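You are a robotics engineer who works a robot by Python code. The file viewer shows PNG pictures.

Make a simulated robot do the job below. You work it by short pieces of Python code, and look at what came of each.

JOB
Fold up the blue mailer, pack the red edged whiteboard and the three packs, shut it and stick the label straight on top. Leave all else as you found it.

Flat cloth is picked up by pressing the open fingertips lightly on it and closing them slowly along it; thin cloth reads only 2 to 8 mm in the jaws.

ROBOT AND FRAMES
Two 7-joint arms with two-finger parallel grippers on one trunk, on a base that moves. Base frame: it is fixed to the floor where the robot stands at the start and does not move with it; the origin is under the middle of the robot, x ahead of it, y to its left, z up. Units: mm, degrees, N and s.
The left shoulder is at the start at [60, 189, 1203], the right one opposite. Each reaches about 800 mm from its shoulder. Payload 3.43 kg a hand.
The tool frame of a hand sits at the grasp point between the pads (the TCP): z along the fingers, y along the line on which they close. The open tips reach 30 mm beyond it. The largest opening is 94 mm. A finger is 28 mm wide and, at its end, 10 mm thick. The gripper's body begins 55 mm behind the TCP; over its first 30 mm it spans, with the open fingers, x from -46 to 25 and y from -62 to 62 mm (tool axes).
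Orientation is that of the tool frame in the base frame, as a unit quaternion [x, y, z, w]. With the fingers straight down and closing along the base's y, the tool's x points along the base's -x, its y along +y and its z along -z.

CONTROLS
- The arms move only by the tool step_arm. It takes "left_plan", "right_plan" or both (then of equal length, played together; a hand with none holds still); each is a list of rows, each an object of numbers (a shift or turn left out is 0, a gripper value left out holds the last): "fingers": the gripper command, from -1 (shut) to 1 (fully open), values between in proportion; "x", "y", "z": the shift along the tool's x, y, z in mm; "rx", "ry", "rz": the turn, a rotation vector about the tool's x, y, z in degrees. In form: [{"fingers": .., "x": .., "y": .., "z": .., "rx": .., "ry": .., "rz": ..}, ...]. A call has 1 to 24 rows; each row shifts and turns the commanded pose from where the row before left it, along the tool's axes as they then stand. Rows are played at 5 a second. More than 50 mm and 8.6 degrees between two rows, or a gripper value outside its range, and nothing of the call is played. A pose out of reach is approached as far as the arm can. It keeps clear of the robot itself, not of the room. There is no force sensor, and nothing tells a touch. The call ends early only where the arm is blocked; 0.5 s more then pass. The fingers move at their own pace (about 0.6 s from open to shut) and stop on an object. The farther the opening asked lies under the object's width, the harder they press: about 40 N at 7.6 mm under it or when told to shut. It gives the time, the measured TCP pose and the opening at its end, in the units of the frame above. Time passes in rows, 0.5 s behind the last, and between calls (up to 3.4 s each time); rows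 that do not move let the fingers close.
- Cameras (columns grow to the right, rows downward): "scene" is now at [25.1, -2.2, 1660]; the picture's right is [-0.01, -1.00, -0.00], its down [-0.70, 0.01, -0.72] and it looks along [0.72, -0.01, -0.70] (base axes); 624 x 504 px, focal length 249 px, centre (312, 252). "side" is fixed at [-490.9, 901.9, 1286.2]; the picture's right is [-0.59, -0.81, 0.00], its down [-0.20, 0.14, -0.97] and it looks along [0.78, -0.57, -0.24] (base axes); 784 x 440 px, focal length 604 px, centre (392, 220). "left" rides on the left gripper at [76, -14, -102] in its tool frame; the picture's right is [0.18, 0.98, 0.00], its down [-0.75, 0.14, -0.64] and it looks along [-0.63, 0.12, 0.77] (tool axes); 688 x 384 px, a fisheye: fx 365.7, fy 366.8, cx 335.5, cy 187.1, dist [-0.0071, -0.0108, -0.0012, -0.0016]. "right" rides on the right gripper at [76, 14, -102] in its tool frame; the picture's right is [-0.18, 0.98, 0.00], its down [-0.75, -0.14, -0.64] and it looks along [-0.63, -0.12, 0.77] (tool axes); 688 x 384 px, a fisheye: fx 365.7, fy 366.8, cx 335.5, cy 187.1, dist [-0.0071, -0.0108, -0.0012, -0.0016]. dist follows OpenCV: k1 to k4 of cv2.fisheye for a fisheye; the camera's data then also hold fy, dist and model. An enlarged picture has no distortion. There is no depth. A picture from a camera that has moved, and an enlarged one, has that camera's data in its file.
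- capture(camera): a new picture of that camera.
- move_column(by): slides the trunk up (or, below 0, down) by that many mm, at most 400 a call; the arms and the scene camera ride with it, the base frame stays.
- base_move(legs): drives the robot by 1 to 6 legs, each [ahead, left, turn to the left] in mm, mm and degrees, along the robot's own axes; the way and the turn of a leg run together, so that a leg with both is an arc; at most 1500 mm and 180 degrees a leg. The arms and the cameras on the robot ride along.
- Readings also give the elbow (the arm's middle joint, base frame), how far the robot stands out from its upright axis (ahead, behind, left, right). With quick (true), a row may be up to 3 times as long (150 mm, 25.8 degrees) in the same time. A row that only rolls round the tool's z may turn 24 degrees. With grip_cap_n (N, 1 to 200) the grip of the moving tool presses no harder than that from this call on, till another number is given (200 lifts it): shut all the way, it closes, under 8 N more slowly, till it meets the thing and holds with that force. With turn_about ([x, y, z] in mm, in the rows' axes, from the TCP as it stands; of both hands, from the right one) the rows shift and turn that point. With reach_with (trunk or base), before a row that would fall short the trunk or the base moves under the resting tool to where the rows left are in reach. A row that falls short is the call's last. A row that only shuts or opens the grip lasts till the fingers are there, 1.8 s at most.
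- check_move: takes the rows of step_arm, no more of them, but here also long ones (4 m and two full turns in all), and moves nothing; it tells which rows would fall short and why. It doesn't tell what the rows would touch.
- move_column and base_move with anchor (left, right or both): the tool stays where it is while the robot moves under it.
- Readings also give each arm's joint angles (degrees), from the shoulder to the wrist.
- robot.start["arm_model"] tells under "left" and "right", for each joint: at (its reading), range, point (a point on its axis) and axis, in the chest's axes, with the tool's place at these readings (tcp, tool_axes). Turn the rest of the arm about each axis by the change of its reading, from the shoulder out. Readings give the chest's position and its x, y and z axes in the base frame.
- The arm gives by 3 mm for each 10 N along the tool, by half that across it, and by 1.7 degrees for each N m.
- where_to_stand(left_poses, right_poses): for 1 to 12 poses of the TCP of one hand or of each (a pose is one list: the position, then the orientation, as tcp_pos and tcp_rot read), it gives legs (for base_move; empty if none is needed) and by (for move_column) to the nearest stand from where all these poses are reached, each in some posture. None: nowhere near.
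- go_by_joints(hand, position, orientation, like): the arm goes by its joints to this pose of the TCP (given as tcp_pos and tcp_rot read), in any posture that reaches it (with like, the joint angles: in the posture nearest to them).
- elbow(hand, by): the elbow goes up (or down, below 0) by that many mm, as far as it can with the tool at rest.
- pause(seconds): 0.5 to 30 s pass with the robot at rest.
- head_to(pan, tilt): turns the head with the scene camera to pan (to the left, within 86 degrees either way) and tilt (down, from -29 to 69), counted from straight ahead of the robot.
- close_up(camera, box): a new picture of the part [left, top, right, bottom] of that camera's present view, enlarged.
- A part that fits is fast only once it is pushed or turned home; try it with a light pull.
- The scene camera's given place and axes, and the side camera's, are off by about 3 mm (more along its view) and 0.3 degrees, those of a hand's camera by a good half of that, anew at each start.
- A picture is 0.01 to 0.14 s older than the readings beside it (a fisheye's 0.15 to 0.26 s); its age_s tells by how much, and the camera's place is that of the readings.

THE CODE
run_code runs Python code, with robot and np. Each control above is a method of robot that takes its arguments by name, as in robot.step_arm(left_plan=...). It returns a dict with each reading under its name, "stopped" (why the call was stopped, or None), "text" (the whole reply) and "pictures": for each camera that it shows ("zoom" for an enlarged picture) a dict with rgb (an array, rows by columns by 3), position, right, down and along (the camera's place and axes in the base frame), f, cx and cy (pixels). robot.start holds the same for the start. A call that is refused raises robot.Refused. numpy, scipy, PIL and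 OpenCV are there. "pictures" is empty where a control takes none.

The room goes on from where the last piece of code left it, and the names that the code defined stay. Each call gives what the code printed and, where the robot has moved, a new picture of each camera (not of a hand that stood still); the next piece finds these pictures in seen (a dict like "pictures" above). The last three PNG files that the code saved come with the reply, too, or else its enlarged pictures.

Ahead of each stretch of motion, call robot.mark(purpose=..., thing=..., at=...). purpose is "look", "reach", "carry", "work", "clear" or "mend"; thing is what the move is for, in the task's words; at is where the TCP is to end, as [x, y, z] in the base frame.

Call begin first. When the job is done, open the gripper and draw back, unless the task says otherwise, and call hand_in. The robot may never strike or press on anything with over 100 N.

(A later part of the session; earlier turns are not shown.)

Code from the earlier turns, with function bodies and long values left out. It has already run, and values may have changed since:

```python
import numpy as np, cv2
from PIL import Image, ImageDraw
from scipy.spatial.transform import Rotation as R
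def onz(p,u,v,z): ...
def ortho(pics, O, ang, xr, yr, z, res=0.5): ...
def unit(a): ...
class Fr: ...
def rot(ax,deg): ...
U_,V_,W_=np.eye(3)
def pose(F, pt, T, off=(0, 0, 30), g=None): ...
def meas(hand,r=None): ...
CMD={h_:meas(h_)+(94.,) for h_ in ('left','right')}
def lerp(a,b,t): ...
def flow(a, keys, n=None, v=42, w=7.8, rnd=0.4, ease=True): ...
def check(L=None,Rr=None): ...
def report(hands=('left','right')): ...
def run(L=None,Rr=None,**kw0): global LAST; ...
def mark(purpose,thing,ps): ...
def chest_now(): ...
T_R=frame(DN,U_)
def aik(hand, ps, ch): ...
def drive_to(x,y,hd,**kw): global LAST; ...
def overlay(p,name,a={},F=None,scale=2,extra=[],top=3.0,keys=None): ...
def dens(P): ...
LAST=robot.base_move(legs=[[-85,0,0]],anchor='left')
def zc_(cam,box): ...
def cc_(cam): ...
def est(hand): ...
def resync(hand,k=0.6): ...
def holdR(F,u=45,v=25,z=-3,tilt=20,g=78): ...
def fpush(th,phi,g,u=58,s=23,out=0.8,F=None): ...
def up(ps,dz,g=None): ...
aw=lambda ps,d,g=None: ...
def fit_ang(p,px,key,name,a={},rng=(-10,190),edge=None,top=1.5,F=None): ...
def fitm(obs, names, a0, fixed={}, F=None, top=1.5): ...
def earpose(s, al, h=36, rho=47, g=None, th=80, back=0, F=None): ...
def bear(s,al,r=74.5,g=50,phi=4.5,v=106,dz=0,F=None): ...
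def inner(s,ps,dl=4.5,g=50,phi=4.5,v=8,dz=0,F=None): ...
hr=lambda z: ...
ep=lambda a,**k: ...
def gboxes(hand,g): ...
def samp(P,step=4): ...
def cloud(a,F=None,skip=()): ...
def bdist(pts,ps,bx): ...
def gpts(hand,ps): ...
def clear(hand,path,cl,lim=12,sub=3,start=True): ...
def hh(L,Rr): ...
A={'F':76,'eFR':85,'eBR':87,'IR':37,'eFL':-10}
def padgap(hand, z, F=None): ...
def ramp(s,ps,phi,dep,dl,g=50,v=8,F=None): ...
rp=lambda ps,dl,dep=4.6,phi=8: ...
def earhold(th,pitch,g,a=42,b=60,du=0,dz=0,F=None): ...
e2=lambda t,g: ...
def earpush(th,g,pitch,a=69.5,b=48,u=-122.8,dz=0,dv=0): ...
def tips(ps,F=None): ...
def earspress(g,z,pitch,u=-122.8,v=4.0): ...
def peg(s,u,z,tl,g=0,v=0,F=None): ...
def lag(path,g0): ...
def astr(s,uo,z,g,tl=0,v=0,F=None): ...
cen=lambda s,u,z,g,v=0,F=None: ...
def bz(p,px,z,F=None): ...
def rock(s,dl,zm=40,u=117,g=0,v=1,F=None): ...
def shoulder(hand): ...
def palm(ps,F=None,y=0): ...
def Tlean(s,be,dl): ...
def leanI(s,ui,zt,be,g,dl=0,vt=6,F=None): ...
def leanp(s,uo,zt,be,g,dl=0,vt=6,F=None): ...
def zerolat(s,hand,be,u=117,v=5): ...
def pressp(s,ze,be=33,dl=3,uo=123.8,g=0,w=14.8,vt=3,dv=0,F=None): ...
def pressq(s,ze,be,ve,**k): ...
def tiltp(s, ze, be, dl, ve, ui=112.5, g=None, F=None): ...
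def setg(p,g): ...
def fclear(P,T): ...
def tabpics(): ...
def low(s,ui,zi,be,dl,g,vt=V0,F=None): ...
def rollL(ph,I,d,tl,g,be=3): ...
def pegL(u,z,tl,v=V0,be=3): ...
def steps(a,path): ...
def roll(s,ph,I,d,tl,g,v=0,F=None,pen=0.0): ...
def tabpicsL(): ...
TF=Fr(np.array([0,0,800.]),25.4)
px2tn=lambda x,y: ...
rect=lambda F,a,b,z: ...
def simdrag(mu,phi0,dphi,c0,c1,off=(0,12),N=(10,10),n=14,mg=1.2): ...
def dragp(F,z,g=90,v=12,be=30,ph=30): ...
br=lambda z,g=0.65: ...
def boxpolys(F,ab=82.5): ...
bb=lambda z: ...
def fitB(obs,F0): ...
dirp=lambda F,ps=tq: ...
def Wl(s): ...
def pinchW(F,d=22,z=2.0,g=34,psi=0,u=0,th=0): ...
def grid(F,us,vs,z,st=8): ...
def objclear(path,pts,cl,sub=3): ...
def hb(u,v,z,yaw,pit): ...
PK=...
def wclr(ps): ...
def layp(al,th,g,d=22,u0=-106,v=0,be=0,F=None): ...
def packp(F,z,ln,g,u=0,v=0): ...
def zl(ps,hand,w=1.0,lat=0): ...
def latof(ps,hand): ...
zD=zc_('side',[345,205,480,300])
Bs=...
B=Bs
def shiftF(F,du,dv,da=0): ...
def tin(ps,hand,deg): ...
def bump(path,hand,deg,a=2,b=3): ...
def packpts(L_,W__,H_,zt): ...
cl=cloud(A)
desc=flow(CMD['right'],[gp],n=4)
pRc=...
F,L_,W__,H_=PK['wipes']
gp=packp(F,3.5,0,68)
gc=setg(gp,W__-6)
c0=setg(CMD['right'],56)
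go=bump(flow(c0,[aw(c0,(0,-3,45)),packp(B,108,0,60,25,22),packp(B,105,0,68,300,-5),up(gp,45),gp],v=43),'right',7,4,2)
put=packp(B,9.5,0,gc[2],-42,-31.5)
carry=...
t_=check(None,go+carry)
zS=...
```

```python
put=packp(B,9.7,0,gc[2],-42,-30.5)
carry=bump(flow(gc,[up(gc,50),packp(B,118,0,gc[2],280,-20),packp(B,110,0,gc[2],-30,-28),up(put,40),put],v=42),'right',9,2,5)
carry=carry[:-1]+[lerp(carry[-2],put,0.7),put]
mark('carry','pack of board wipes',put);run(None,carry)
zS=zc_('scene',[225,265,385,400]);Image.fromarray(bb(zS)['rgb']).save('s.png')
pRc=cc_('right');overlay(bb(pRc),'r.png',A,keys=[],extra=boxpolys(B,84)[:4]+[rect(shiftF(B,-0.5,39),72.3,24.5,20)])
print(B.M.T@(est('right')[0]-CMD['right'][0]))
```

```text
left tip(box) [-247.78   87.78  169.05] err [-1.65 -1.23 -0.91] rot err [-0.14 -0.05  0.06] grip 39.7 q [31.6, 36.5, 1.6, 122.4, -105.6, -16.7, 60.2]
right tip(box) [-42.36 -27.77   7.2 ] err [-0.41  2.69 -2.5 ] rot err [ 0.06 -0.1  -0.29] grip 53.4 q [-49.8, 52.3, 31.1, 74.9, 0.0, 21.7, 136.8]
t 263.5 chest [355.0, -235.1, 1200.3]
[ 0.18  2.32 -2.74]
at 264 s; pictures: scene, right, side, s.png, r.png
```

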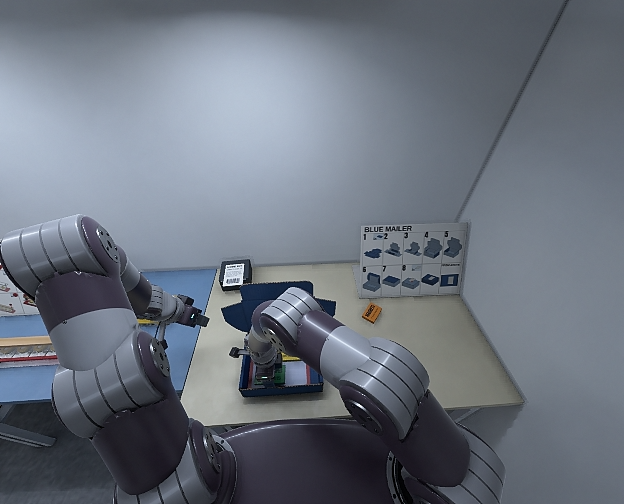

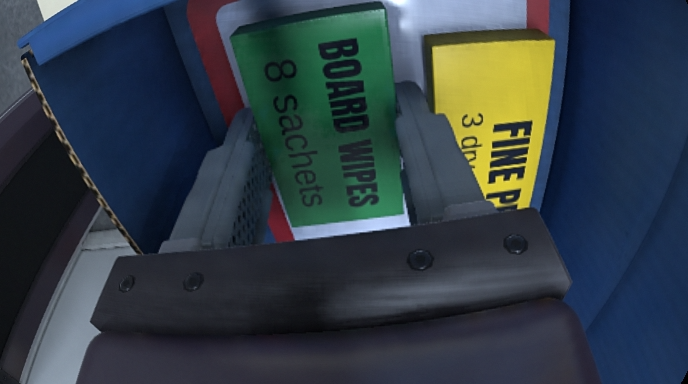

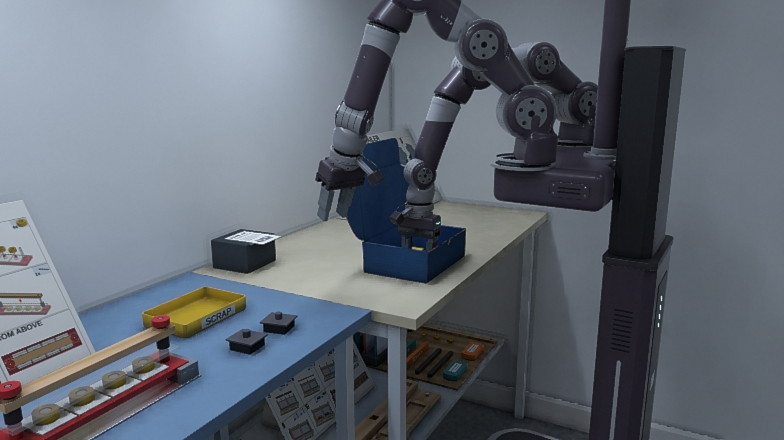

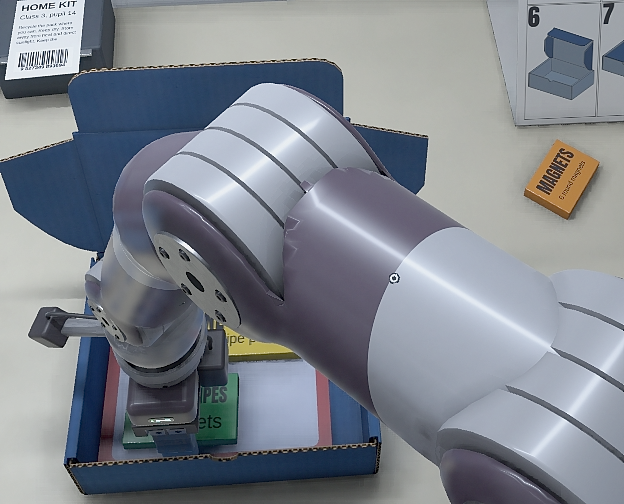

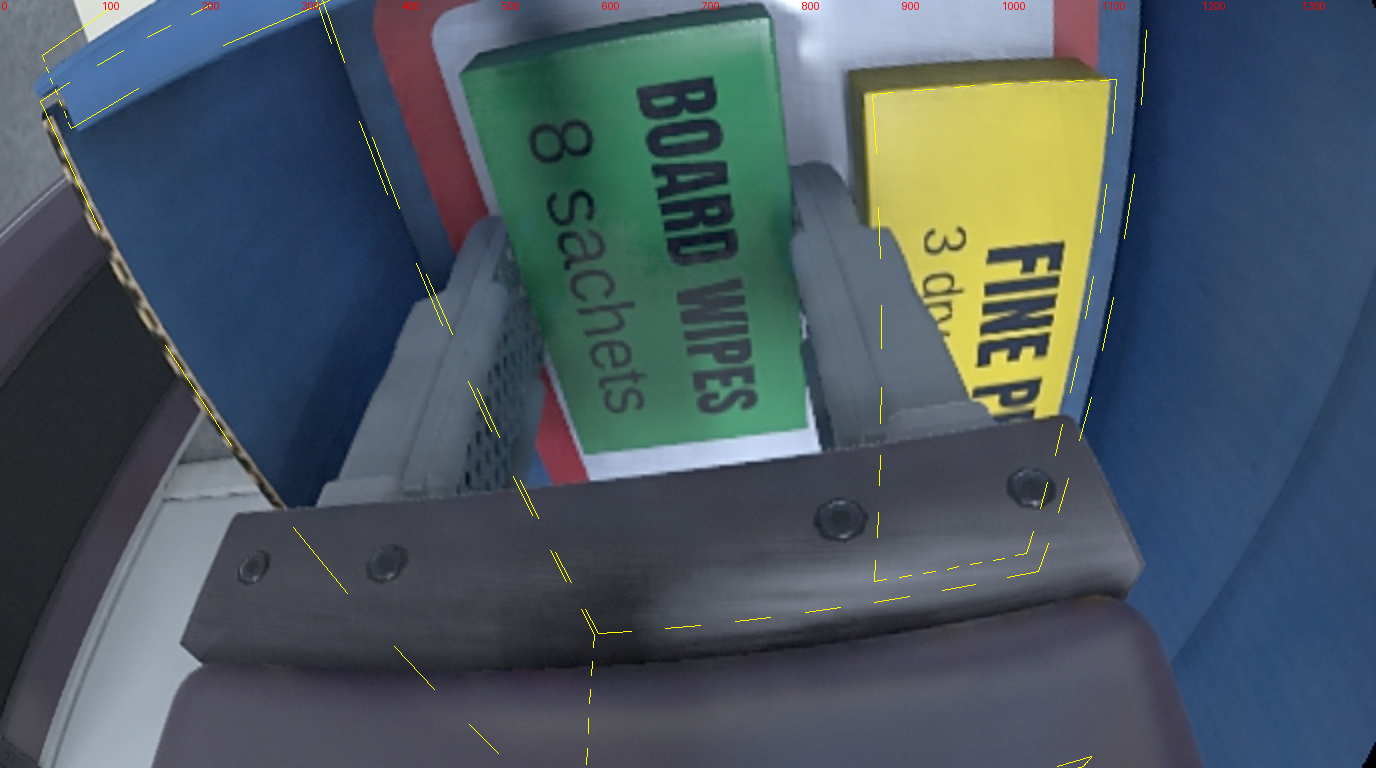

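```python
c=CMD['right'];E=est('right')[0]
CMD['right']=(c[0]+0.8*(E-c[0]),rot(W_,-0.3)@c[1],c[2]);c=CMD['right']
PK['mag']=(shiftF(PK['mag'][0],0.5,0),75,48.7,14.5)
F,L_,W__,H_=PK['mag'];gp=packp(F,3.5,0,64);gc=setg(gp,W__-6)
c0=aw(c,(0,-0.7,0),59.5)
go=flow(c0,[up(c0,45),packp(B,108,0,60,-20,-25),packp(shiftF(B,255,5,25),108,0,64),up(gp,55),gp],v=43)
card=TF.p(np.array([(t_,842+0.2*z_,z_) for t_ in np.arange(595,1005,8.) for z_ in np.arange(0,260,8.)]))
go=bump(go,'right',7,4,3)
print(steps(c0,go));clear('right',go,dict(cl,card=card),lim=25,start=False)
t_=check(None,go)
if 'every row is in reach' in t_:
    mark('reach','pack of magnets',gp)
    ok=run(None,[c0,c0]+go+[gp,gc,gc]);w=LAST['right_grip_width']
    zS=zc_('scene',[225,265,385,400]);ortho([zS],B.O,B.ang,(-130,130),(-100,100),820,0.3).save('a.png')
```

```text
[(23, 0.0), (41, 0.1), (40, 0.9), (40, 3.5), (41, 3.8), (41, 4.2), (41, 4.4), (41, 4.2), (41, 4.6), (41, 5.4), (41, 5.8), (41, 5.6), (41, 5.3), (41, 5.1), (39, 1.4), (18, 0.0)]
right near: {('tip-', 'F'): (13.3, 0), ('fin-', 'F'): (8.3, 0)}
CHECK: every row is in reach
left tip(box) [-246.67   87.69  169.55] err [-0.49 -1.34 -0.41] rot err [-0.1   0.06  0.08] grip 39.7 q [31.8, 36.4, 1.6, 122.5, -105.6, -16.8, 60.0]
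right tip(box) [340.12 181.63   3.8 ] err [-1.37 -0.32  0.3 ] rot err [ 0.13 -0.22  0.15] grip 49.0 q [5.4, 68.6, 19.1, 53.7, -0.2, 38.3, 30.4]
t 268.7 chest [356.0, -235.9, 1200.8]
at 269 s; pictures: scene, right, side, a.png
```

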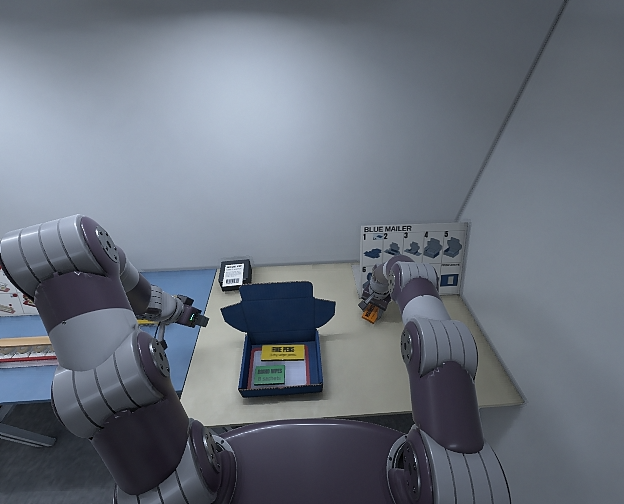

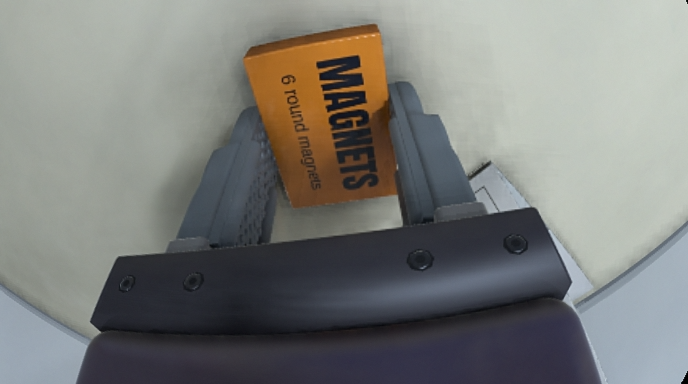

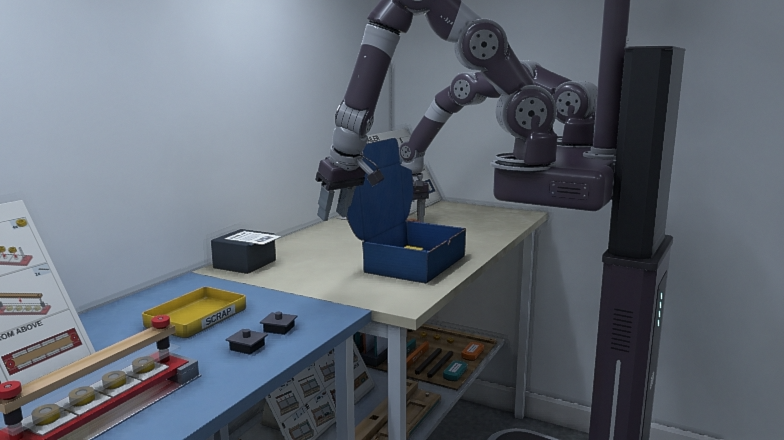

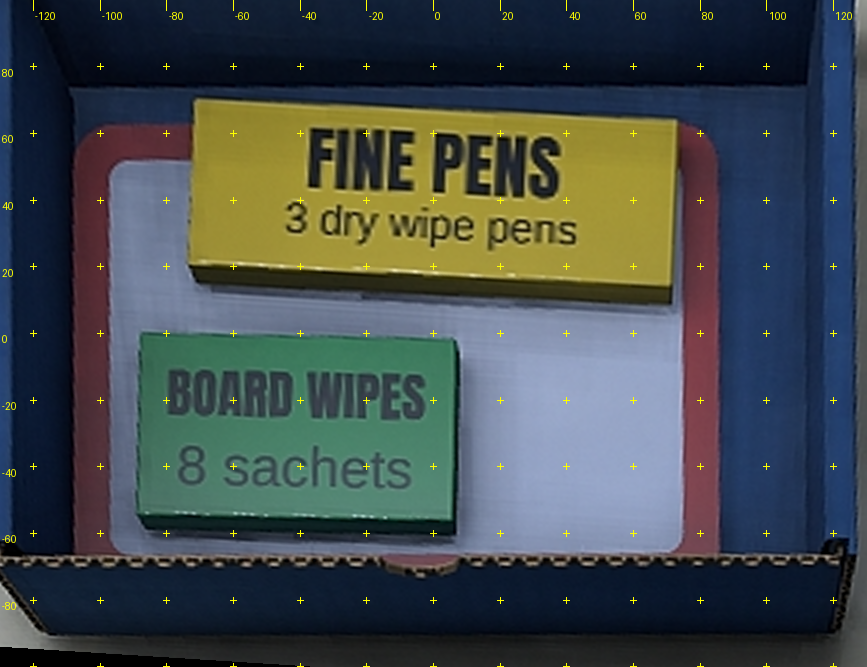

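```python
pRc=cc_('right');P_,T_=est('right')[0],meas('right')[1]
cs=np.array([T_.T@(onz(pRc,x,y,814.5)-P_) for x,y in [(245,57),(381,35),(396,193),(291,207)]]);print(cs.round(1),cs.mean(0).round(1))
ox=cs.mean(0)[0]
put=packp(shiftF(B,52-ox,-31,180),9.6,0,gc[2])
k2=packp(shiftF(B,255,10,110),112,0,gc[2]);k3=packp(shiftF(B,70,-28,172),108,0,gc[2])
carry=bump(flow(gc,[up(gc,50),k2,k3,up(put,45),put],v=40,w=8.0),'right',9,2,4)
carry=carry[:-1]+[lerp(carry[-2],put,0.7),put]
print(steps(gc,carry));objclear(carry,packpts(L_,W__,H_,3.5),cl);clear('right',carry,dict(cl,card=card),lim=20,start=False)
t_=check(None,carry)
if 'every row is in reach' in t_ and max(s[1] for s in steps(gc,carry))<8.55:
    mark('carry','pack of magnets',put);run(None,carry)
    zS=zc_('scene',[225,265,385,400]);Image.fromarray(bb(zS)['rgb']).save('s.png')
```

```text
[[ 38.1 -23.9  19.2]
 [ 36.8  23.8  19.2]
 [-34.5  22.4  19.5]
 [-34.2 -25.5  19.6]] [ 1.6 -0.8 19.4]
[(22, 0.0), (34, 3.8), (27, 7.8), (27, 7.9), (27, 8.0), (27, 8.1), (26, 8.0), (24, 7.9), (23, 7.8), (22, 7.8), (22, 7.9), (23, 8.0), (24, 8.1), (24, 8.0), (24, 7.9), (24, 7.8), (24, 7.8), (39, 6.1), (39, 1.8), (12, 0.0), (5, 0.0)]
object near {'SR': (np.float64(14.9), 16), 'IR': (np.float64(9.6), 16), 'eFR': (np.float64(17.5), 16), 'F': (np.float64(24.2), 16), 'eBR': (np.float64(24.1), 16), 'base': (np.float64(1.6), 19)}
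right near: {('tip+', 'F'): (19.6, 17), ('fin+', 'F'): (14.6, 17), ('tip+', 'base'): (6.6, 19), ('tip-', 'base'): (6.6, 19), ('body', 'F'): (16.6, 19)}
CHECK: every row is in reach
left tip(box) [-247.78   88.    168.75] err [-1.66 -1.   -1.21] rot err [-0.14 -0.05  0.06] grip 39.7 q [31.7, 36.7, 2.2, 122.1, -104.2, -16.7, 58.7]
right tip(box) [ 49.56 -31.4   11.7 ] err [-0.9  -0.48  2.1 ] rot err [ 0.16 -0.04  0.12] grip 49.0 q [-39.9, 43.6, 38.7, 87.1, 0.0, 10.3, -53.6]
t 273.4 chest [354.4, -235.1, 1203.9]
at 273 s; pictures: scene, right, side, s.png
```

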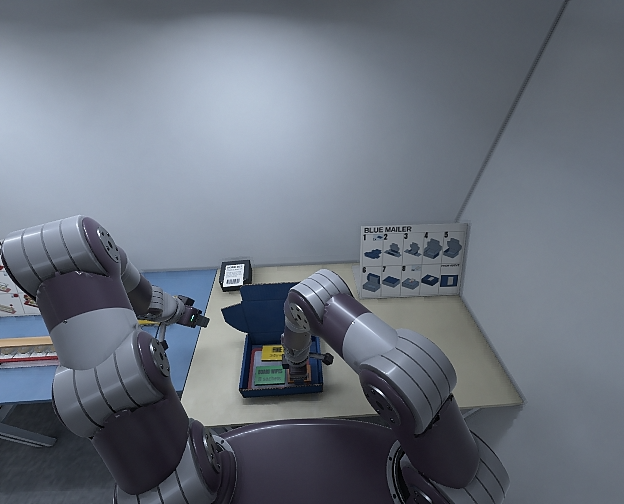

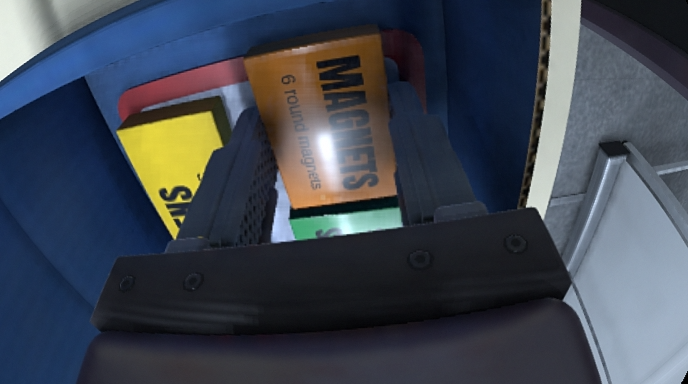

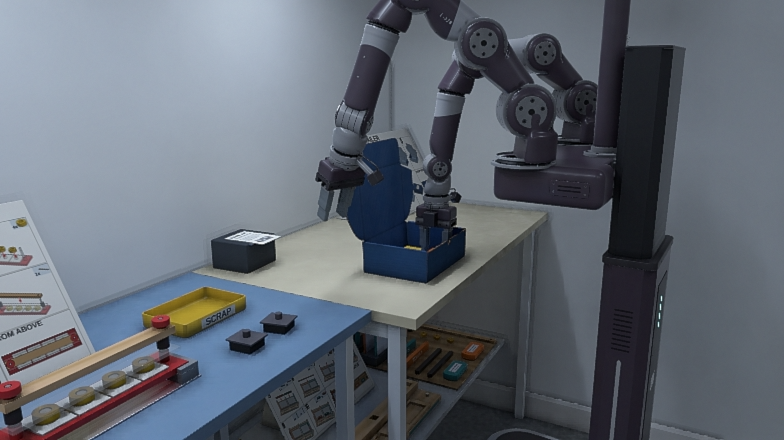

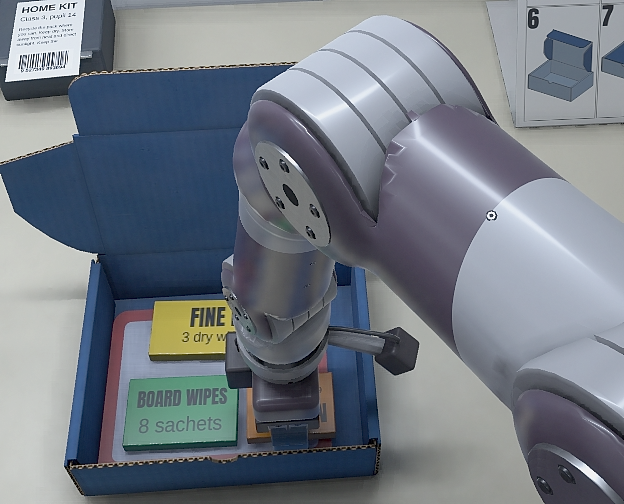

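```python
HV,HZ2=91.3,76.1
def Sv(a): a=np.radians(a);return np.array([0,-np.sin(a),np.cos(a)])
def Mv(a): a=np.radians(a);return np.array([0,-np.cos(a),-np.sin(a)])
def flapp(sg,lam,phi,ka=32,g=0,back=0,s0=119,x0=41,lamT=None,F=None):
    F=F or B;p_,k_=np.radians(phi),np.radians(ka)
    def fr(l):
        S=Sv(l);d=sg*np.cos(p_)*U_+np.sin(p_)*Mv(l);return S,d
    S,d=fr(lam);P=np.array([sg*110,HV,HZ2])+s0*S+x0*d
    zb=-np.cos(k_)*S-np.sin(k_)*d
    S,d=fr(lam if lamT is None else lamT);z=-np.cos(k_)*S-np.sin(k_)*d;x=np.cos(k_)*d-np.sin(k_)*S
    return pose(F,P-back*zb,np.stack([x,np.cross(z,x),z],1),off=(0,0,30),g=g)
def chest_at(u,v,dz=0):
    M=np.stack([B.M[:,1],-B.M[:,0],W_],1);return (B.p(u,v,401+dz),M)
for ka,vs,dz in ((32,-513,0),(32,-500,0),(25,-513,100)):
    c_=chest_at(0,vs,dz);print('kappa',ka,vs,dz)
    for ps in [flapp(1,-6,0,ka,30,40,lamT=8),flapp(1,-6,0,ka,30,lamT=8),flapp(1,8,20,ka),flapp(1,8,55,ka),flapp(1,8,78,ka),flapp(1,8,97,ka),flapp(1,30,97,ka),flapp(1,50,97,ka),flapp(1,50,97,ka,16,32)]:
        s=aik('right',ps,c_);s=s[s[:,5]<0] if len(s) else s
        print('  ',B.inv(ps[0]-205*ps[1][:,2]).round(0),len(s),*( (s[0].round(0),s[len(s)//2].round(0),s[-1].round(0)) if len(s) else ()))
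print(B.inv(np.array([*LAST['robot x, y, heading'][:2],800])),B.ang)
```

```text
kappa 32 -513 0
   [297.  80. 426.] 11 [  12.   50.   48.    4. -147.  -79.   69.] [  12.   49.   33.   30. -145.  -71.   64.] [  12.   69.  -18.   69. -143.  -65.   59.]
   [276.  76. 392.] 9 [   9.   50.   51.    7. -146.  -73.   68.] [   9.   49.   38.   29. -144.  -67.   63.] [   9.   58.   10.   56. -141.  -60.   57.]
   [266.  -9. 383.] 17 [  10.   21.   90.    3. -141.  -59.   79.] [  10.   23.   61.   46. -132.  -47.   65.] [  10.   59.  -19.  104. -120.  -39.   49.]
   [205. -87. 372.] 13 [   3.   -4.   91.   47. -120.  -22.   89.] [  3.  10.  61.  75. -89. -19.  56.] [  3.  36.  13. 110. -58. -23.  23.]
   [ 144. -113.  369.] 15 [  -7.   -9.   91.   56. -144.   -3.  139.] [ -7.  10.  56.  86.  -8. -12.   3.] [ -7.  49. -16. 131.  -4. -24.  -1.]
   [  90. -116.  368.] 14 [-16.  -7.  92.  51. 114. -15. -96.] [-16.  10.  58.  82.  61. -16. -42.] [-16.  40.   3. 119.  36. -24. -15.]
   [  90. -210.  270.] 15 [-22.  -1.  93.  72.  32. -48.  -5.] [-22.  21.  60.  96.  27. -60.   3.] [-22.  56.   4. 132.  24. -73.   9.]
   [  90. -258.  155.] 14 [-26.  30.  92.  60.  30. -83.   6.] [-26.  49.  58.  88.  30. -96.  13.] [ -26.   78.    8.  122.   31. -106.   20.]
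   [  88. -290.  159.] 14 [-31.  29.  91.  68.  35. -88.  10.] [ -31.   50.   58.   94.   35. -100.   18.] [ -31.   79.    9.  126.   37. -110.   25.]
kappa 32 -500 0
   [297.  80. 426.] 10 [  12.   44.   55.    5. -146.  -78.   68.] [  12.   44.   39.   32. -145.  -70.   62.] [  12.   54.    8.   60. -143.  -63.   57.]
   [276.  76. 392.] 11 [  10.   45.   59.    4. -146.  -73.   68.] [  10.   44.   44.   30. -143.  -65.   61.] [  10.   58.    4.   66. -140.  -57.   54.]
   [266.  -9. 383.] 17 [  10.   16.   93.    7. -140.  -57.   77.] [  10.   20.   62.   50. -131.  -46.   63.] [  10.   60.  -24.  110. -118.  -38.   46.]
   [205. -87. 372.] 13 [   3.   -7.   91.   52. -116.  -21.   84.] [  3.   8.  61.  79. -83. -19.  50.] [  3.  34.  13. 112. -55. -24.  19.]
   [ 144. -113.  369.] 15 [  -8.  -11.   90.   61. -100.   -1.   96.] [ -8.   9.  56.  90.  -6. -14.   2.] [ -8.  50. -20. 135.  -3. -26.  -1.]
   [  90. -116.  368.] 14 [-17. -10.  92.  56. 107. -15. -88.] [-17.   9.  58.  86.  57. -17. -36.] [-17.  39.   4. 121.  35. -26. -13.]
   [  90. -210.  270.] 15 [-23.  -2.  93.  75.  32. -50.  -4.] [-23.  20.  61.  98.  27. -62.   4.] [-23.  53.   9. 132.  25. -74.  11.]
   [  90. -258.  155.] 14 [-28.  29.  93.  62.  32. -85.   8.] [-28.  49.  60.  89.  32. -97.  15.] [ -28.   76.   13.  121.   33. -107.   21.]
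   [  88. -290.  159.] 14 [-33.  28.  92.  70.  37. -90.  11.] [ -33.   50.   59.   95.   37. -101.   20.] [ -33.   77.   14.  125.   39. -110.   28.]
kappa 25 -513 100
   [267.  78. 441.] 11 [   8.   57.   50.    5. -152.  -67.   69.] [   8.   57.   34.   32. -149.  -58.   63.] [   8.   76.  -15.   69. -146.  -51.   58.]
   [250.  74. 405.] 11 [   7.   60.   50.    5. -151.  -62.   68.] [   7.   60.   34.   32. -148.  -54.   62.] [   7.   81.  -17.   71. -144.  -47.   56.]
   [242.  -2. 398.] 16 [   7.   36.   85.    4. -145.  -48.   79.] [   7.   39.   55.   47. -133.  -35.   64.] [   7.   71.  -18.   99. -117.  -28.   45.]
   [190. -69. 389.] 15 [   0.   16.   91.   33. -128.  -18.   96.] [  0.  29.  58.  68. -79. -14.  46.] [  0.  69. -23. 120. -45. -20.  10.]
   [139. -91. 386.] 14 [  -8.   14.   87.   45. -145.   -2.  140.] [ -8.  30.  51.  78.  -4. -13.  -1.] [ -8.  67. -21. 123.  -2. -23.  -2.]
   [ 93. -93. 385.] 14 [ -15.   14.   93.   35.  122.  -13. -104.] [-15.  27.  60.  69.  57. -13. -37.] [-15.  54.   6. 108.  30. -22.  -9.]
   [  93. -195.  294.] 14 [-20.  21.  94.  53.  28. -44.  -3.] [-20.  39.  60.  83.  23. -57.   5.] [-20.  67.  11. 116.  21. -68.  10.]
   [  93. -253.  183.] 14 [-25.  51.  93.  36.  28. -75.   6.] [-25.  64.  60.  70.  27. -87.  12.] [-25.  91.   7. 108.  27. -98.  18.]
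   [  91. -283.  191.] 14 [-29.  48.  93.  45.  32. -80.   9.] [-29.  64.  59.  77.  31. -92.  16.] [ -29.   92.    7.  114.   32. -102.   22.]
[  72.75 -368.47    0.  ] 25.454799709145952
at 273 s; pictures: none, as the robot has not moved
```

```python
def hpose(hand,tip,out,lat,Tbase,g):
    # tip in box frame; lean outward / to the left of the arm's plane
    sh=shoulder(hand);r_=np.array([tip[0]-sh[0],tip[1]-sh[1],0]);r_=unit(r_);n_=np.cross(W_,r_)
    z=unit(np.tan(np.radians(out))*r_+np.tan(np.radians(lat))*n_-W_);ax=np.cross(-W_,z);s_=np.linalg.norm(ax)
    Rm=np.eye(3) if s_<1e-9 else R.from_rotvec(ax/s_*np.arcsin(s_)).as_matrix()
    return pose(B,tip,Rm@Tbase,off=(0,0,30),g=g)
c=CMD['right'];c1=up(c,-1.2);c0=setg(c1,57);t0=B.inv(c0[0]+30*c0[1][:,2])
spec=[((0,0,20),0,0),((0,0,52),3,0),((3,0,85),10,0),((18,3,112),17.5,0),((42,7,132),25,0),((68,11,147),28,5),((92,15,158),27,12),((110,18,164),25,18),((117,19,166),24,20)]
path=[hpose('right',t0+np.array(d),o,l,T_R,57 if i<3 else 57-4.5*(i-2)) for i,(d,o,l) in enumerate(spec)]
print(steps(c0,path));clear('right',path,cl,lim=20,start=False);t_=check(None,path);ch=chest_now()
for p in path[::2]:
    s=aik('right',p,ch);s=s[np.abs(s[:,4])<100];print(len(s),s[0].round(0),s[len(s)//2].round(0),s[-1].round(0))
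def ride(x,y,hd,**kw):
    x0,y0,h0_=LAST['robot x, y, heading'];c0_,M0=chest_now();old={h_:meas(h_) for h_ in('left','right')}
    drive_to(x,y,hd,**kw)
    for h_ in ('left','right'):
        P0_,T0_=old[h_];P1,T1=meas(h_);c=CMD[h_];Rz=T1@T0_.T
        CMD[h_]=(P1+Rz@(c[0]-P0_),Rz@c[1],c[2]);resync(h_)
if 'every row is in reach' in t_ and max(s[1] for s in steps(c0,path))<8.55:
    mark('clear','pack of magnets',path[-1])
    ok=run(None,[c1,c0,c0]+path)
    if ok:
        tg=B.p(0,-503,0);robot.mark(purpose='reach',thing='side flaps of the mailer lid',at=[round(float(x),1) for x in flapp(1,-6,0)[0]])
        ride(tg[0],tg[1],B.ang);report()
        zS=zc_('scene',[240,240,385,365]);zD=zc_('side',[325,130,500,300])
        overlay(bb(zS),'s.png',A,top=1.5,keys=['Lid','T','fR','fL'],extra=boxpolys(B,84))
        overlay(bb(zD),'d.png',A,top=1.5,keys=['Lid','T','fR','fL'],extra=boxpolys(B,84))
```

```text
[(20, 0.0), (32, 3.0), (33, 7.0), (31, 7.5), (31, 7.6), (31, 4.1), (29, 4.6), (21, 4.6), (8, 1.6)]
right near: {('tip+', 'F'): (11.7, 0), ('fin+', 'F'): (6.7, 0)}
CHECK: every row is in reach
15 [-39.  17.  91.  40.  -0.  32. -54.] [-39.  31.  57.  73.  -0.  18. -54.] [-39.  71. -20. 123.  -1.   6. -53.]
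14 [-39.  -6.  93.  61.  -0.  22. -54.] [-39.  13.  60.  89.  -1.   8. -54.] [-39.  41.  13. 120.   1.  -4. -56.]
13 [-33. -15.  79.  96.   1.  -5. -61.] [-33.   6.  52. 114.   0. -17. -61.] [-33.  35.   8. 141.   0. -29. -61.]
11 [-13. -15.  71. 106. -67. -17. -10.] [-13.   3.  48. 121. -44. -23. -35.] [-13.  26.  15. 141. -32. -31. -48.]
12 [  -2.  -15.   72.  101.   80.   25. -166.] [ -2.   3.  48. 117. -78. -25. -10.] [ -2.  27.  12. 139. -60. -29. -31.]
left tip(box) [-247.04   86.54  169.75] err [-0.91 -2.47 -0.21] rot err [-0.14 -0.05  0.06] grip 39.7 q [31.7, 38.6, -1.6, 124.1, -103.7, -16.7, 58.2]
right tip(box) [166.42 -14.66 174.34] err [-1.12 -2.65 -0.01] rot err [ 0.13 -0.34  0.34] grip 30.4 q [-3.1, 8.8, 38.6, 124.3, -70.0, -26.0, -18.7]
t 276.9 chest [355.0, -235.6, 1203.3]
leg [-136.62   68.79] 3.3547997091459507
time_s: 278.7
left_tcp_pos: [434.9, 267.7, 997.3]
left_tcp_rot: [-0.077, 0.979, 0.014, 0.189]
left_grip_width: 39.7
left_joint angles: [31.7, 38.6, -1.6, 124.1, -103.7, -16.7, 58.2]
left_elbow: [295.1, 153.6, 1437.1]
right_tcp_pos: [555.9, -156.6, 1002.2]
right_tcp_rot: [0.832, -0.49, -0.111, -0.234]
right_grip_width: 30.4
right_joint angles: [-2.7, 9.1, 38.4, 124.3, -70.5, -26.4, -18.5]
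right_elbow: [485.9, -297.6, 1442.1]
trunk travel left (down, up): [-775.0, 215.0]
robot x, y, heading: [205.1, -228.9, 25.5]
stands out: [456.0, 263.0, 418.0, 265.0]
chest position: [201.4, -226.1, 1202.7]
chest axes: [[0.9022, 0.4313, -0.0001], [-0.4313, 0.9022, -0.0012], [-0.0004, 0.0011, 1.0]]
head pan, tilt: [-0.5, 44.0]
left read-cmd [-0.77 -2.51 -0.21] cam-cmd [-0.6  -1.61  1.27]
right read-cmd [-0.97 -2.71 -0.  ] cam-cmd [ 0.68 -1.85 -1.67]
left tip(box) [-346.26  -67.97  169.45] err [-0.35 -1.28 -0.53] rot err [-0.08 -0.03  0.04] grip 39.7 q [31.7, 38.6, -1.6, 124.1, -103.7, -16.7, 58.2]
right tip(box) [  72.71 -144.14  176.23] err [-0.88 -1.34  0.5 ] rot err [ 0.09 -0.2   0.2 ] grip 30.4 q [-2.7, 9.1, 38.4, 124.3, -70.5, -26.4, -18.5]
at 279 s; pictures: scene, right, left, side, s.png, d.png
```

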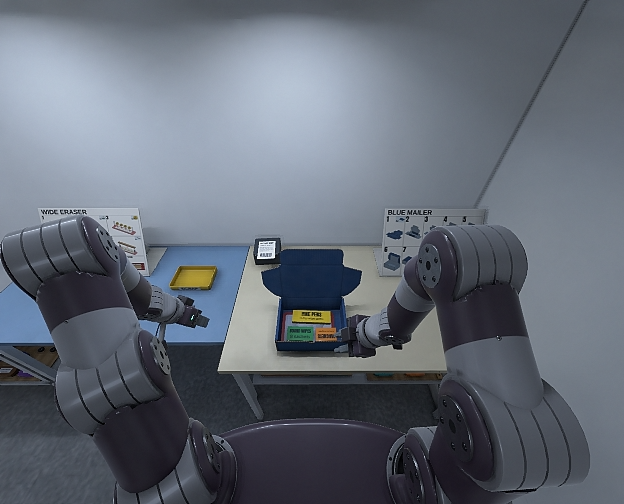

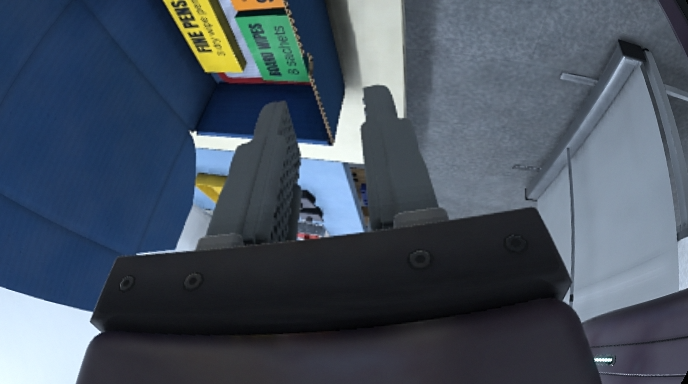

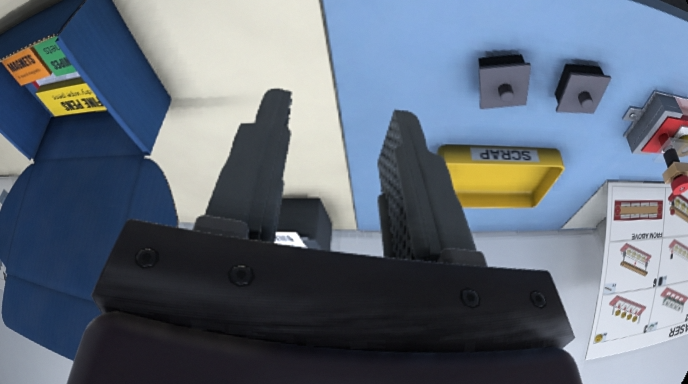

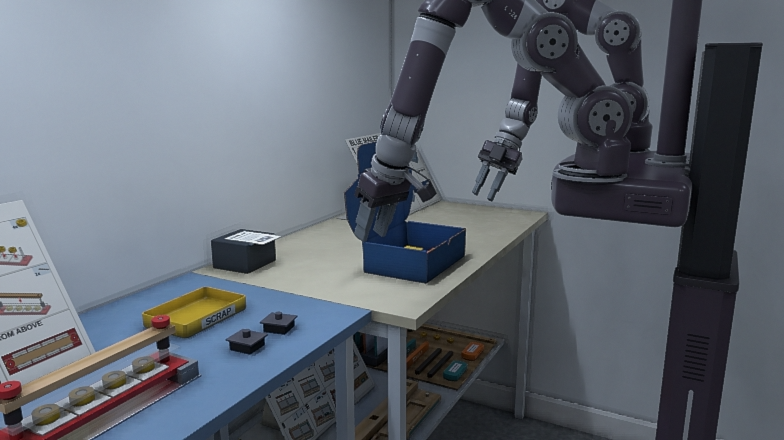

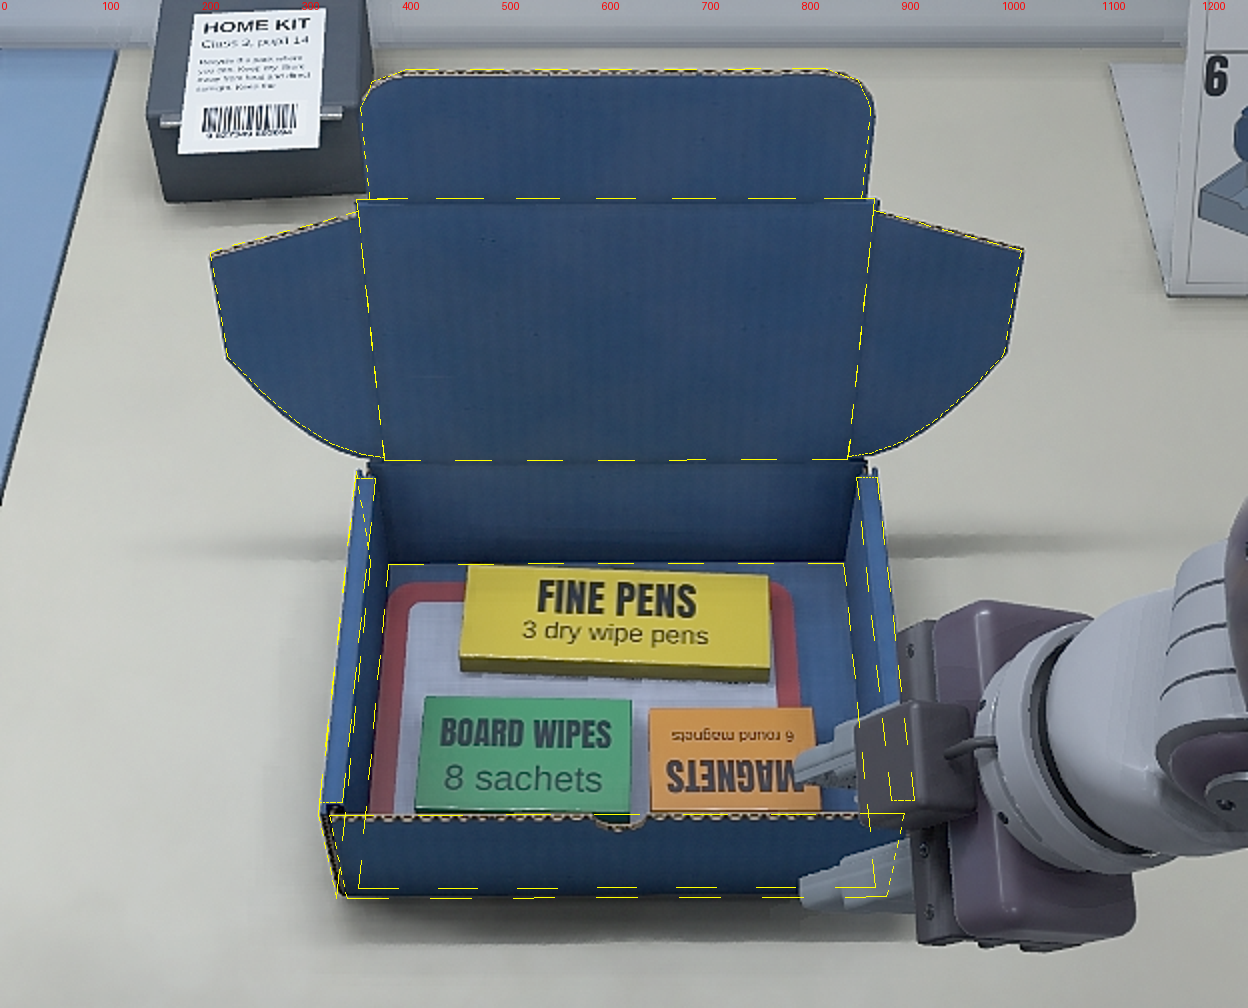

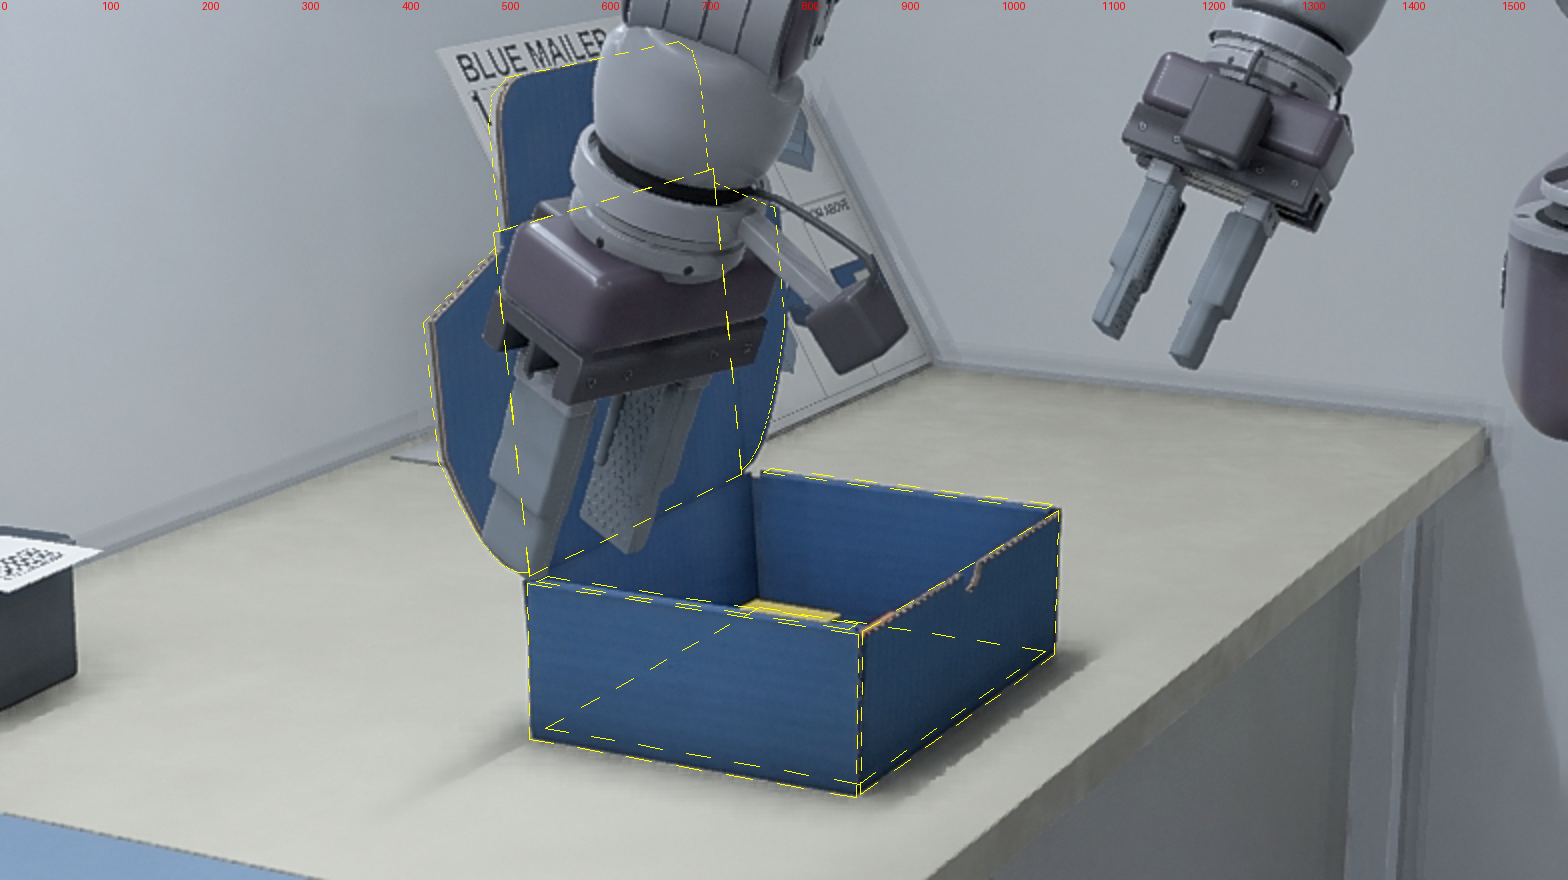

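```python
zLa=zc_('scene',[245,228,295,272]);zLb=zc_('side',[200,222,290,276]);zCard=zc_('scene',[380,200,490,285])
KA=34
def flapplan(sg,hand):
    c=CMD[hand];pre=flapp(sg,-5.5,0,KA,30,45,lamT=7);ins=flapp(sg,-5.5,0,KA,30,0,lamT=7)
    mid=lerp(c,pre,0.62);mid=(mid[0]+B.d((sg*25,-10,18)),mid[1],30)
    return flow(c,[mid,pre,ins],n=13,v=38,w=7.5)
Lp=flapplan(-1,'left');Rp=flapplan(1,'right')
def foldplan(sg):
    out=[flapp(sg,l,p,KA,g,lamT=max(l,7)) for l,p,g in [(-2,0,18),(3,1,8),(7,3,0),(8,6,0),(8,11,0)]]
    for ph in np.linspace(18.5,93,11): out.append(flapp(sg,8+3*np.clip((ph-45)/45,0,1),ph,KA,0))
    return out+[flapp(sg,11,97,KA,0)]
Lf,Rf=foldplan(-1),foldplan(1)
swing=lambda sg:[flapp(sg,l,97,KA,0) for l in (15,22,30,38,44,47)]
cl=cloud(A)
print(steps(CMD['left'],Lp+Lf),steps(CMD['right'],Rp+Rf));clear('left',Lp,cl);clear('right',Rp,dict(cl,card=card),lim=14);hh(Lp+Lf+swing(-1),Rp+Rf+swing(1))
check(Lp[::3]+Lf+swing(-1)[2::3],Rp[::3]+Rf+swing(1)[2::3])
ch=chest_now()
for p in Rp[::3]+Rf[5::3]+swing(1)[-1:]:
    s=aik('right',p,ch);s=s[s[:,5]<0];print(len(s),s[0].round(0),s[len(s)//2].round(0),s[-1].round(0))
for p in Lp[::3]:
    s=aik('left',p,ch);s=s[s[:,5]<0];print('L',len(s),s[0].round(0),s[len(s)//2].round(0),s[-1].round(0))
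```

```text
[(11, 3.8), (20, 6.9), (20, 6.9), (20, 6.9), (20, 6.9), (20, 6.9), (22, 6.9), (24, 6.9), (27, 6.9), (28, 6.9), (28, 6.9), (33, 2.4), (16, 0.0), (7, 0.0), (11, 1.0), (10, 2.0), (6, 3.2), (5, 5.0), (8, 7.5), (8, 7.4), (8, 7.4), (8, 7.5), (8, 7.5), (8, 7.5), (8, 7.5), (8, 7.5), (8, 7.5), (8, 7.5), (8, 7.5), (4, 4.0)] [(15, 0.6), (27, 1.1), (27, 1.1), (27, 1.1), (27, 1.1), (27, 1.2), (27, 1.2), (27, 1.2), (27, 1.2), (27, 1.2), (26, 1.1), (26, 0.1), (12, 0.0), (7, 0.0), (11, 1.0), (10, 2.0), (6, 3.2), (5, 5.0), (8, 7.5), (8, 7.4), (8, 7.4), (8, 7.5), (8, 7.5), (8, 7.5), (8, 7.5), (8, 7.5), (8, 7.5), (8, 7.5), (8, 7.5), (4, 4.0)]
left near: {('tip+', 'fL'): (7.3, 12), ('fin+', 'fL'): (9.8, 12)}
right near: {('tip-', 'fR'): (7.3, 12), ('tip+', 'fR'): (12.6, 12), ('fin-', 'fR'): (9.8, 12)}
hand-hand min 81 at 32
CHECK: every row is in reach
11 [   0.  -14.   71.   99. -106.  -27.   18.] [  0.   4.  46. 116. -86. -26.  -4.] [  0.  31.   4. 141. -67. -29. -25.]
14 [   8.  -15.   87.   65. -135.  -45.   46.] [   8.    6.   50.   94. -122.  -36.   29.] [   8.   47.  -24.  138. -108.  -32.   13.]
14 [  13.    2.   91.   25. -144.  -64.   58.] [  13.   11.   60.   61. -138.  -53.   47.] [  13.   37.    8.  100. -131.  -45.   36.]
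12 [  13.   35.   68.    4. -145.  -77.   66.] [  13.   35.   47.   36. -143.  -68.   58.] [  13.   50.    7.   71. -140.  -60.   51.]
10 [  11.   48.   56.    4. -144.  -75.   67.] [  11.   47.   40.   30. -142.  -67.   60.] [  11.   56.   12.   58. -140.  -61.   55.]
17 [  12.   19.   92.    6. -138.  -59.   74.] [  12.   22.   61.   48. -129.  -48.   59.] [  12.   57.  -15.  104. -117.  -40.   43.]
13 [   9.    0.   90.   41. -121.  -35.   75.] [   9.   13.   61.   70. -104.  -30.   54.] [  9.  38.  12. 106. -83. -29.  30.]
14 [  1. -11.  93.  57. -90. -15.  67.] [  1.   8.  59.  86. -48. -20.  23.] [  1.  36.  10. 119. -31. -30.   5.]
16 [-11. -13.  93.  64.  33. -10. -28.] [-11.  11.  54.  95.  13. -25.  -7.] [-11.  50. -16. 137.   9. -37.  -3.]
14 [-27.  28.  92.  65.  30. -84.   7.] [-27.  48.  58.  92.  30. -96.  14.] [ -27.   78.    8.  125.   32. -107.   21.]
L 13 [  30.  -12.   91.   55. -149.  -35.  105.] [  30.    4.   62.   81. -137.  -26.   91.] [  30.   30.   15.  113. -112.  -19.   65.]
L 14 [  27.   -4.   92.   36. -147.  -50.   92.] [  27.    9.   59.   70. -139.  -38.   80.] [  27.   37.    5.  108. -125.  -30.   64.]
L 16 [  22.   12.   93.    5. -148.  -67.   84.] [  22.   15.   62.   48. -142.  -54.   74.] [  22.   43.    1.   96. -134.  -44.   61.]
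L 12 [  15.   34.   68.    4. -145.  -76.   73.] [  15.   34.   48.   36. -143.  -66.   65.] [  15.   49.    7.   71. -140.  -58.   58.]
L 12 [  10.   48.   57.    4. -144.  -75.   68.] [  10.   48.   36.   36. -141.  -65.   60.] [  10.   70.  -18.   76. -139.  -59.   54.]
at 279 s; pictures: scene, side, 564_zoom.png, 565_zoom.png, 566_zoom.png
```

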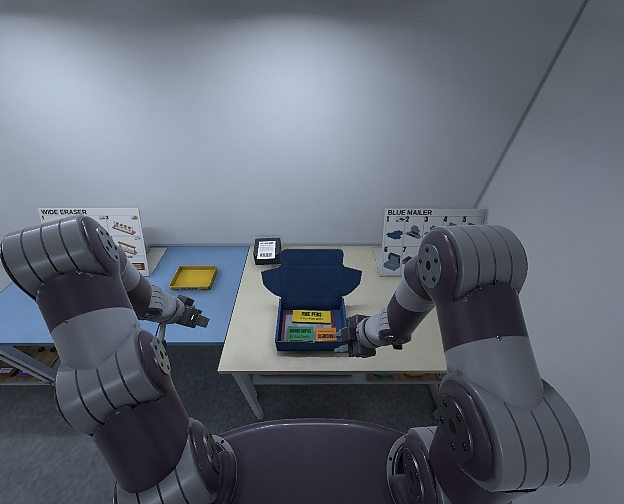

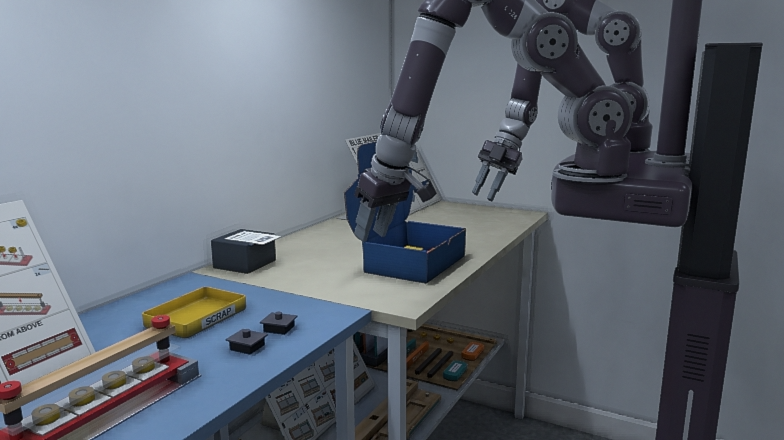

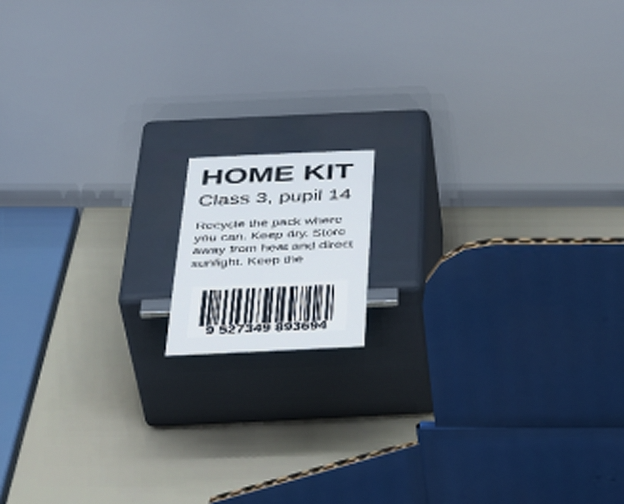

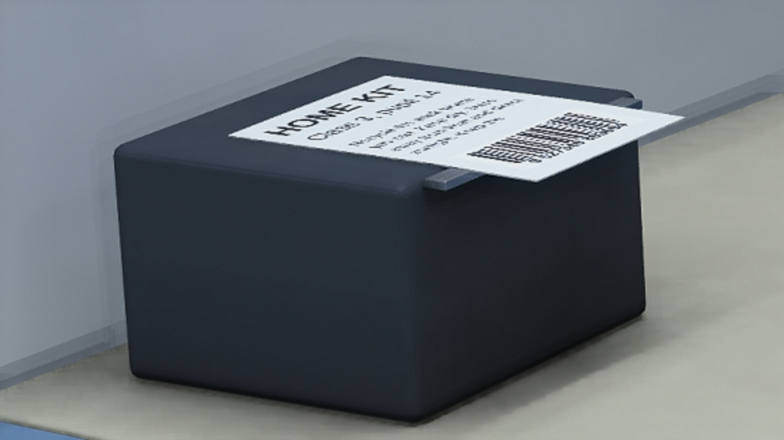

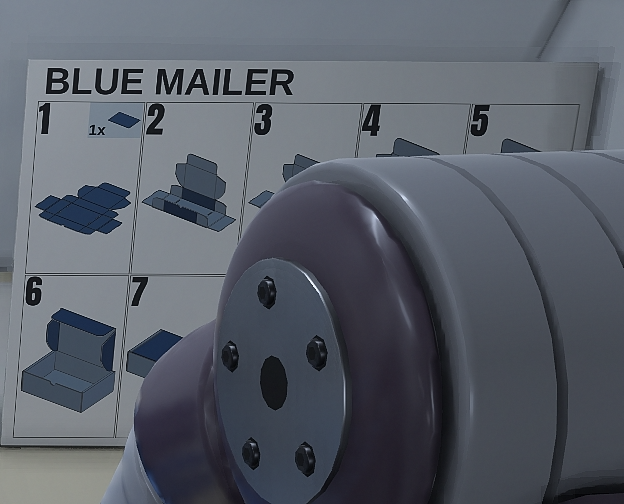

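```python
mark('reach','side flaps of the mailer lid',Rp[-1])
run(Lp,Rp)
resync('left');resync('right')
A2=dict(A,Lid=0.5)
overlay(bb(cc_('right')),'r.png',A2,top=1.5,keys=['Lid','T','fR','fL'],extra=boxpolys(B,84)[:3])
overlay(bb(cc_('left')),'l.png',A2,top=1.5,keys=['Lid','T','fR','fL'],extra=boxpolys(B,84)[:3])
```

```text
left tip(box) [-152.45  102.58  195.64] err [-1.49 -0.09  1.06] rot err [-0.19 -0.13  0.14] grip 30.6 q [10.2, 66.1, -12.4, 75.1, -138.3, -58.9, 53.1]
right tip(box) [148.94 102.76 193.15] err [-2.16  0.1  -1.34] rot err [ 0.05 -0.24  0.22] grip 30.4 q [10.2, 62.1, -4.1, 70.9, -138.7, -58.7, 52.9]
t 282.4 chest [205.5, -228.5, 1203.5]
left read-cmd [-1.49 -0.09  1.06] cam-cmd [-1.4  -0.22  0.63]
right read-cmd [-2.16  0.1  -1.34] cam-cmd [ 0.72  0.42 -1.55]
at 282 s; pictures: scene, right, left, side, r.png, l.png
```

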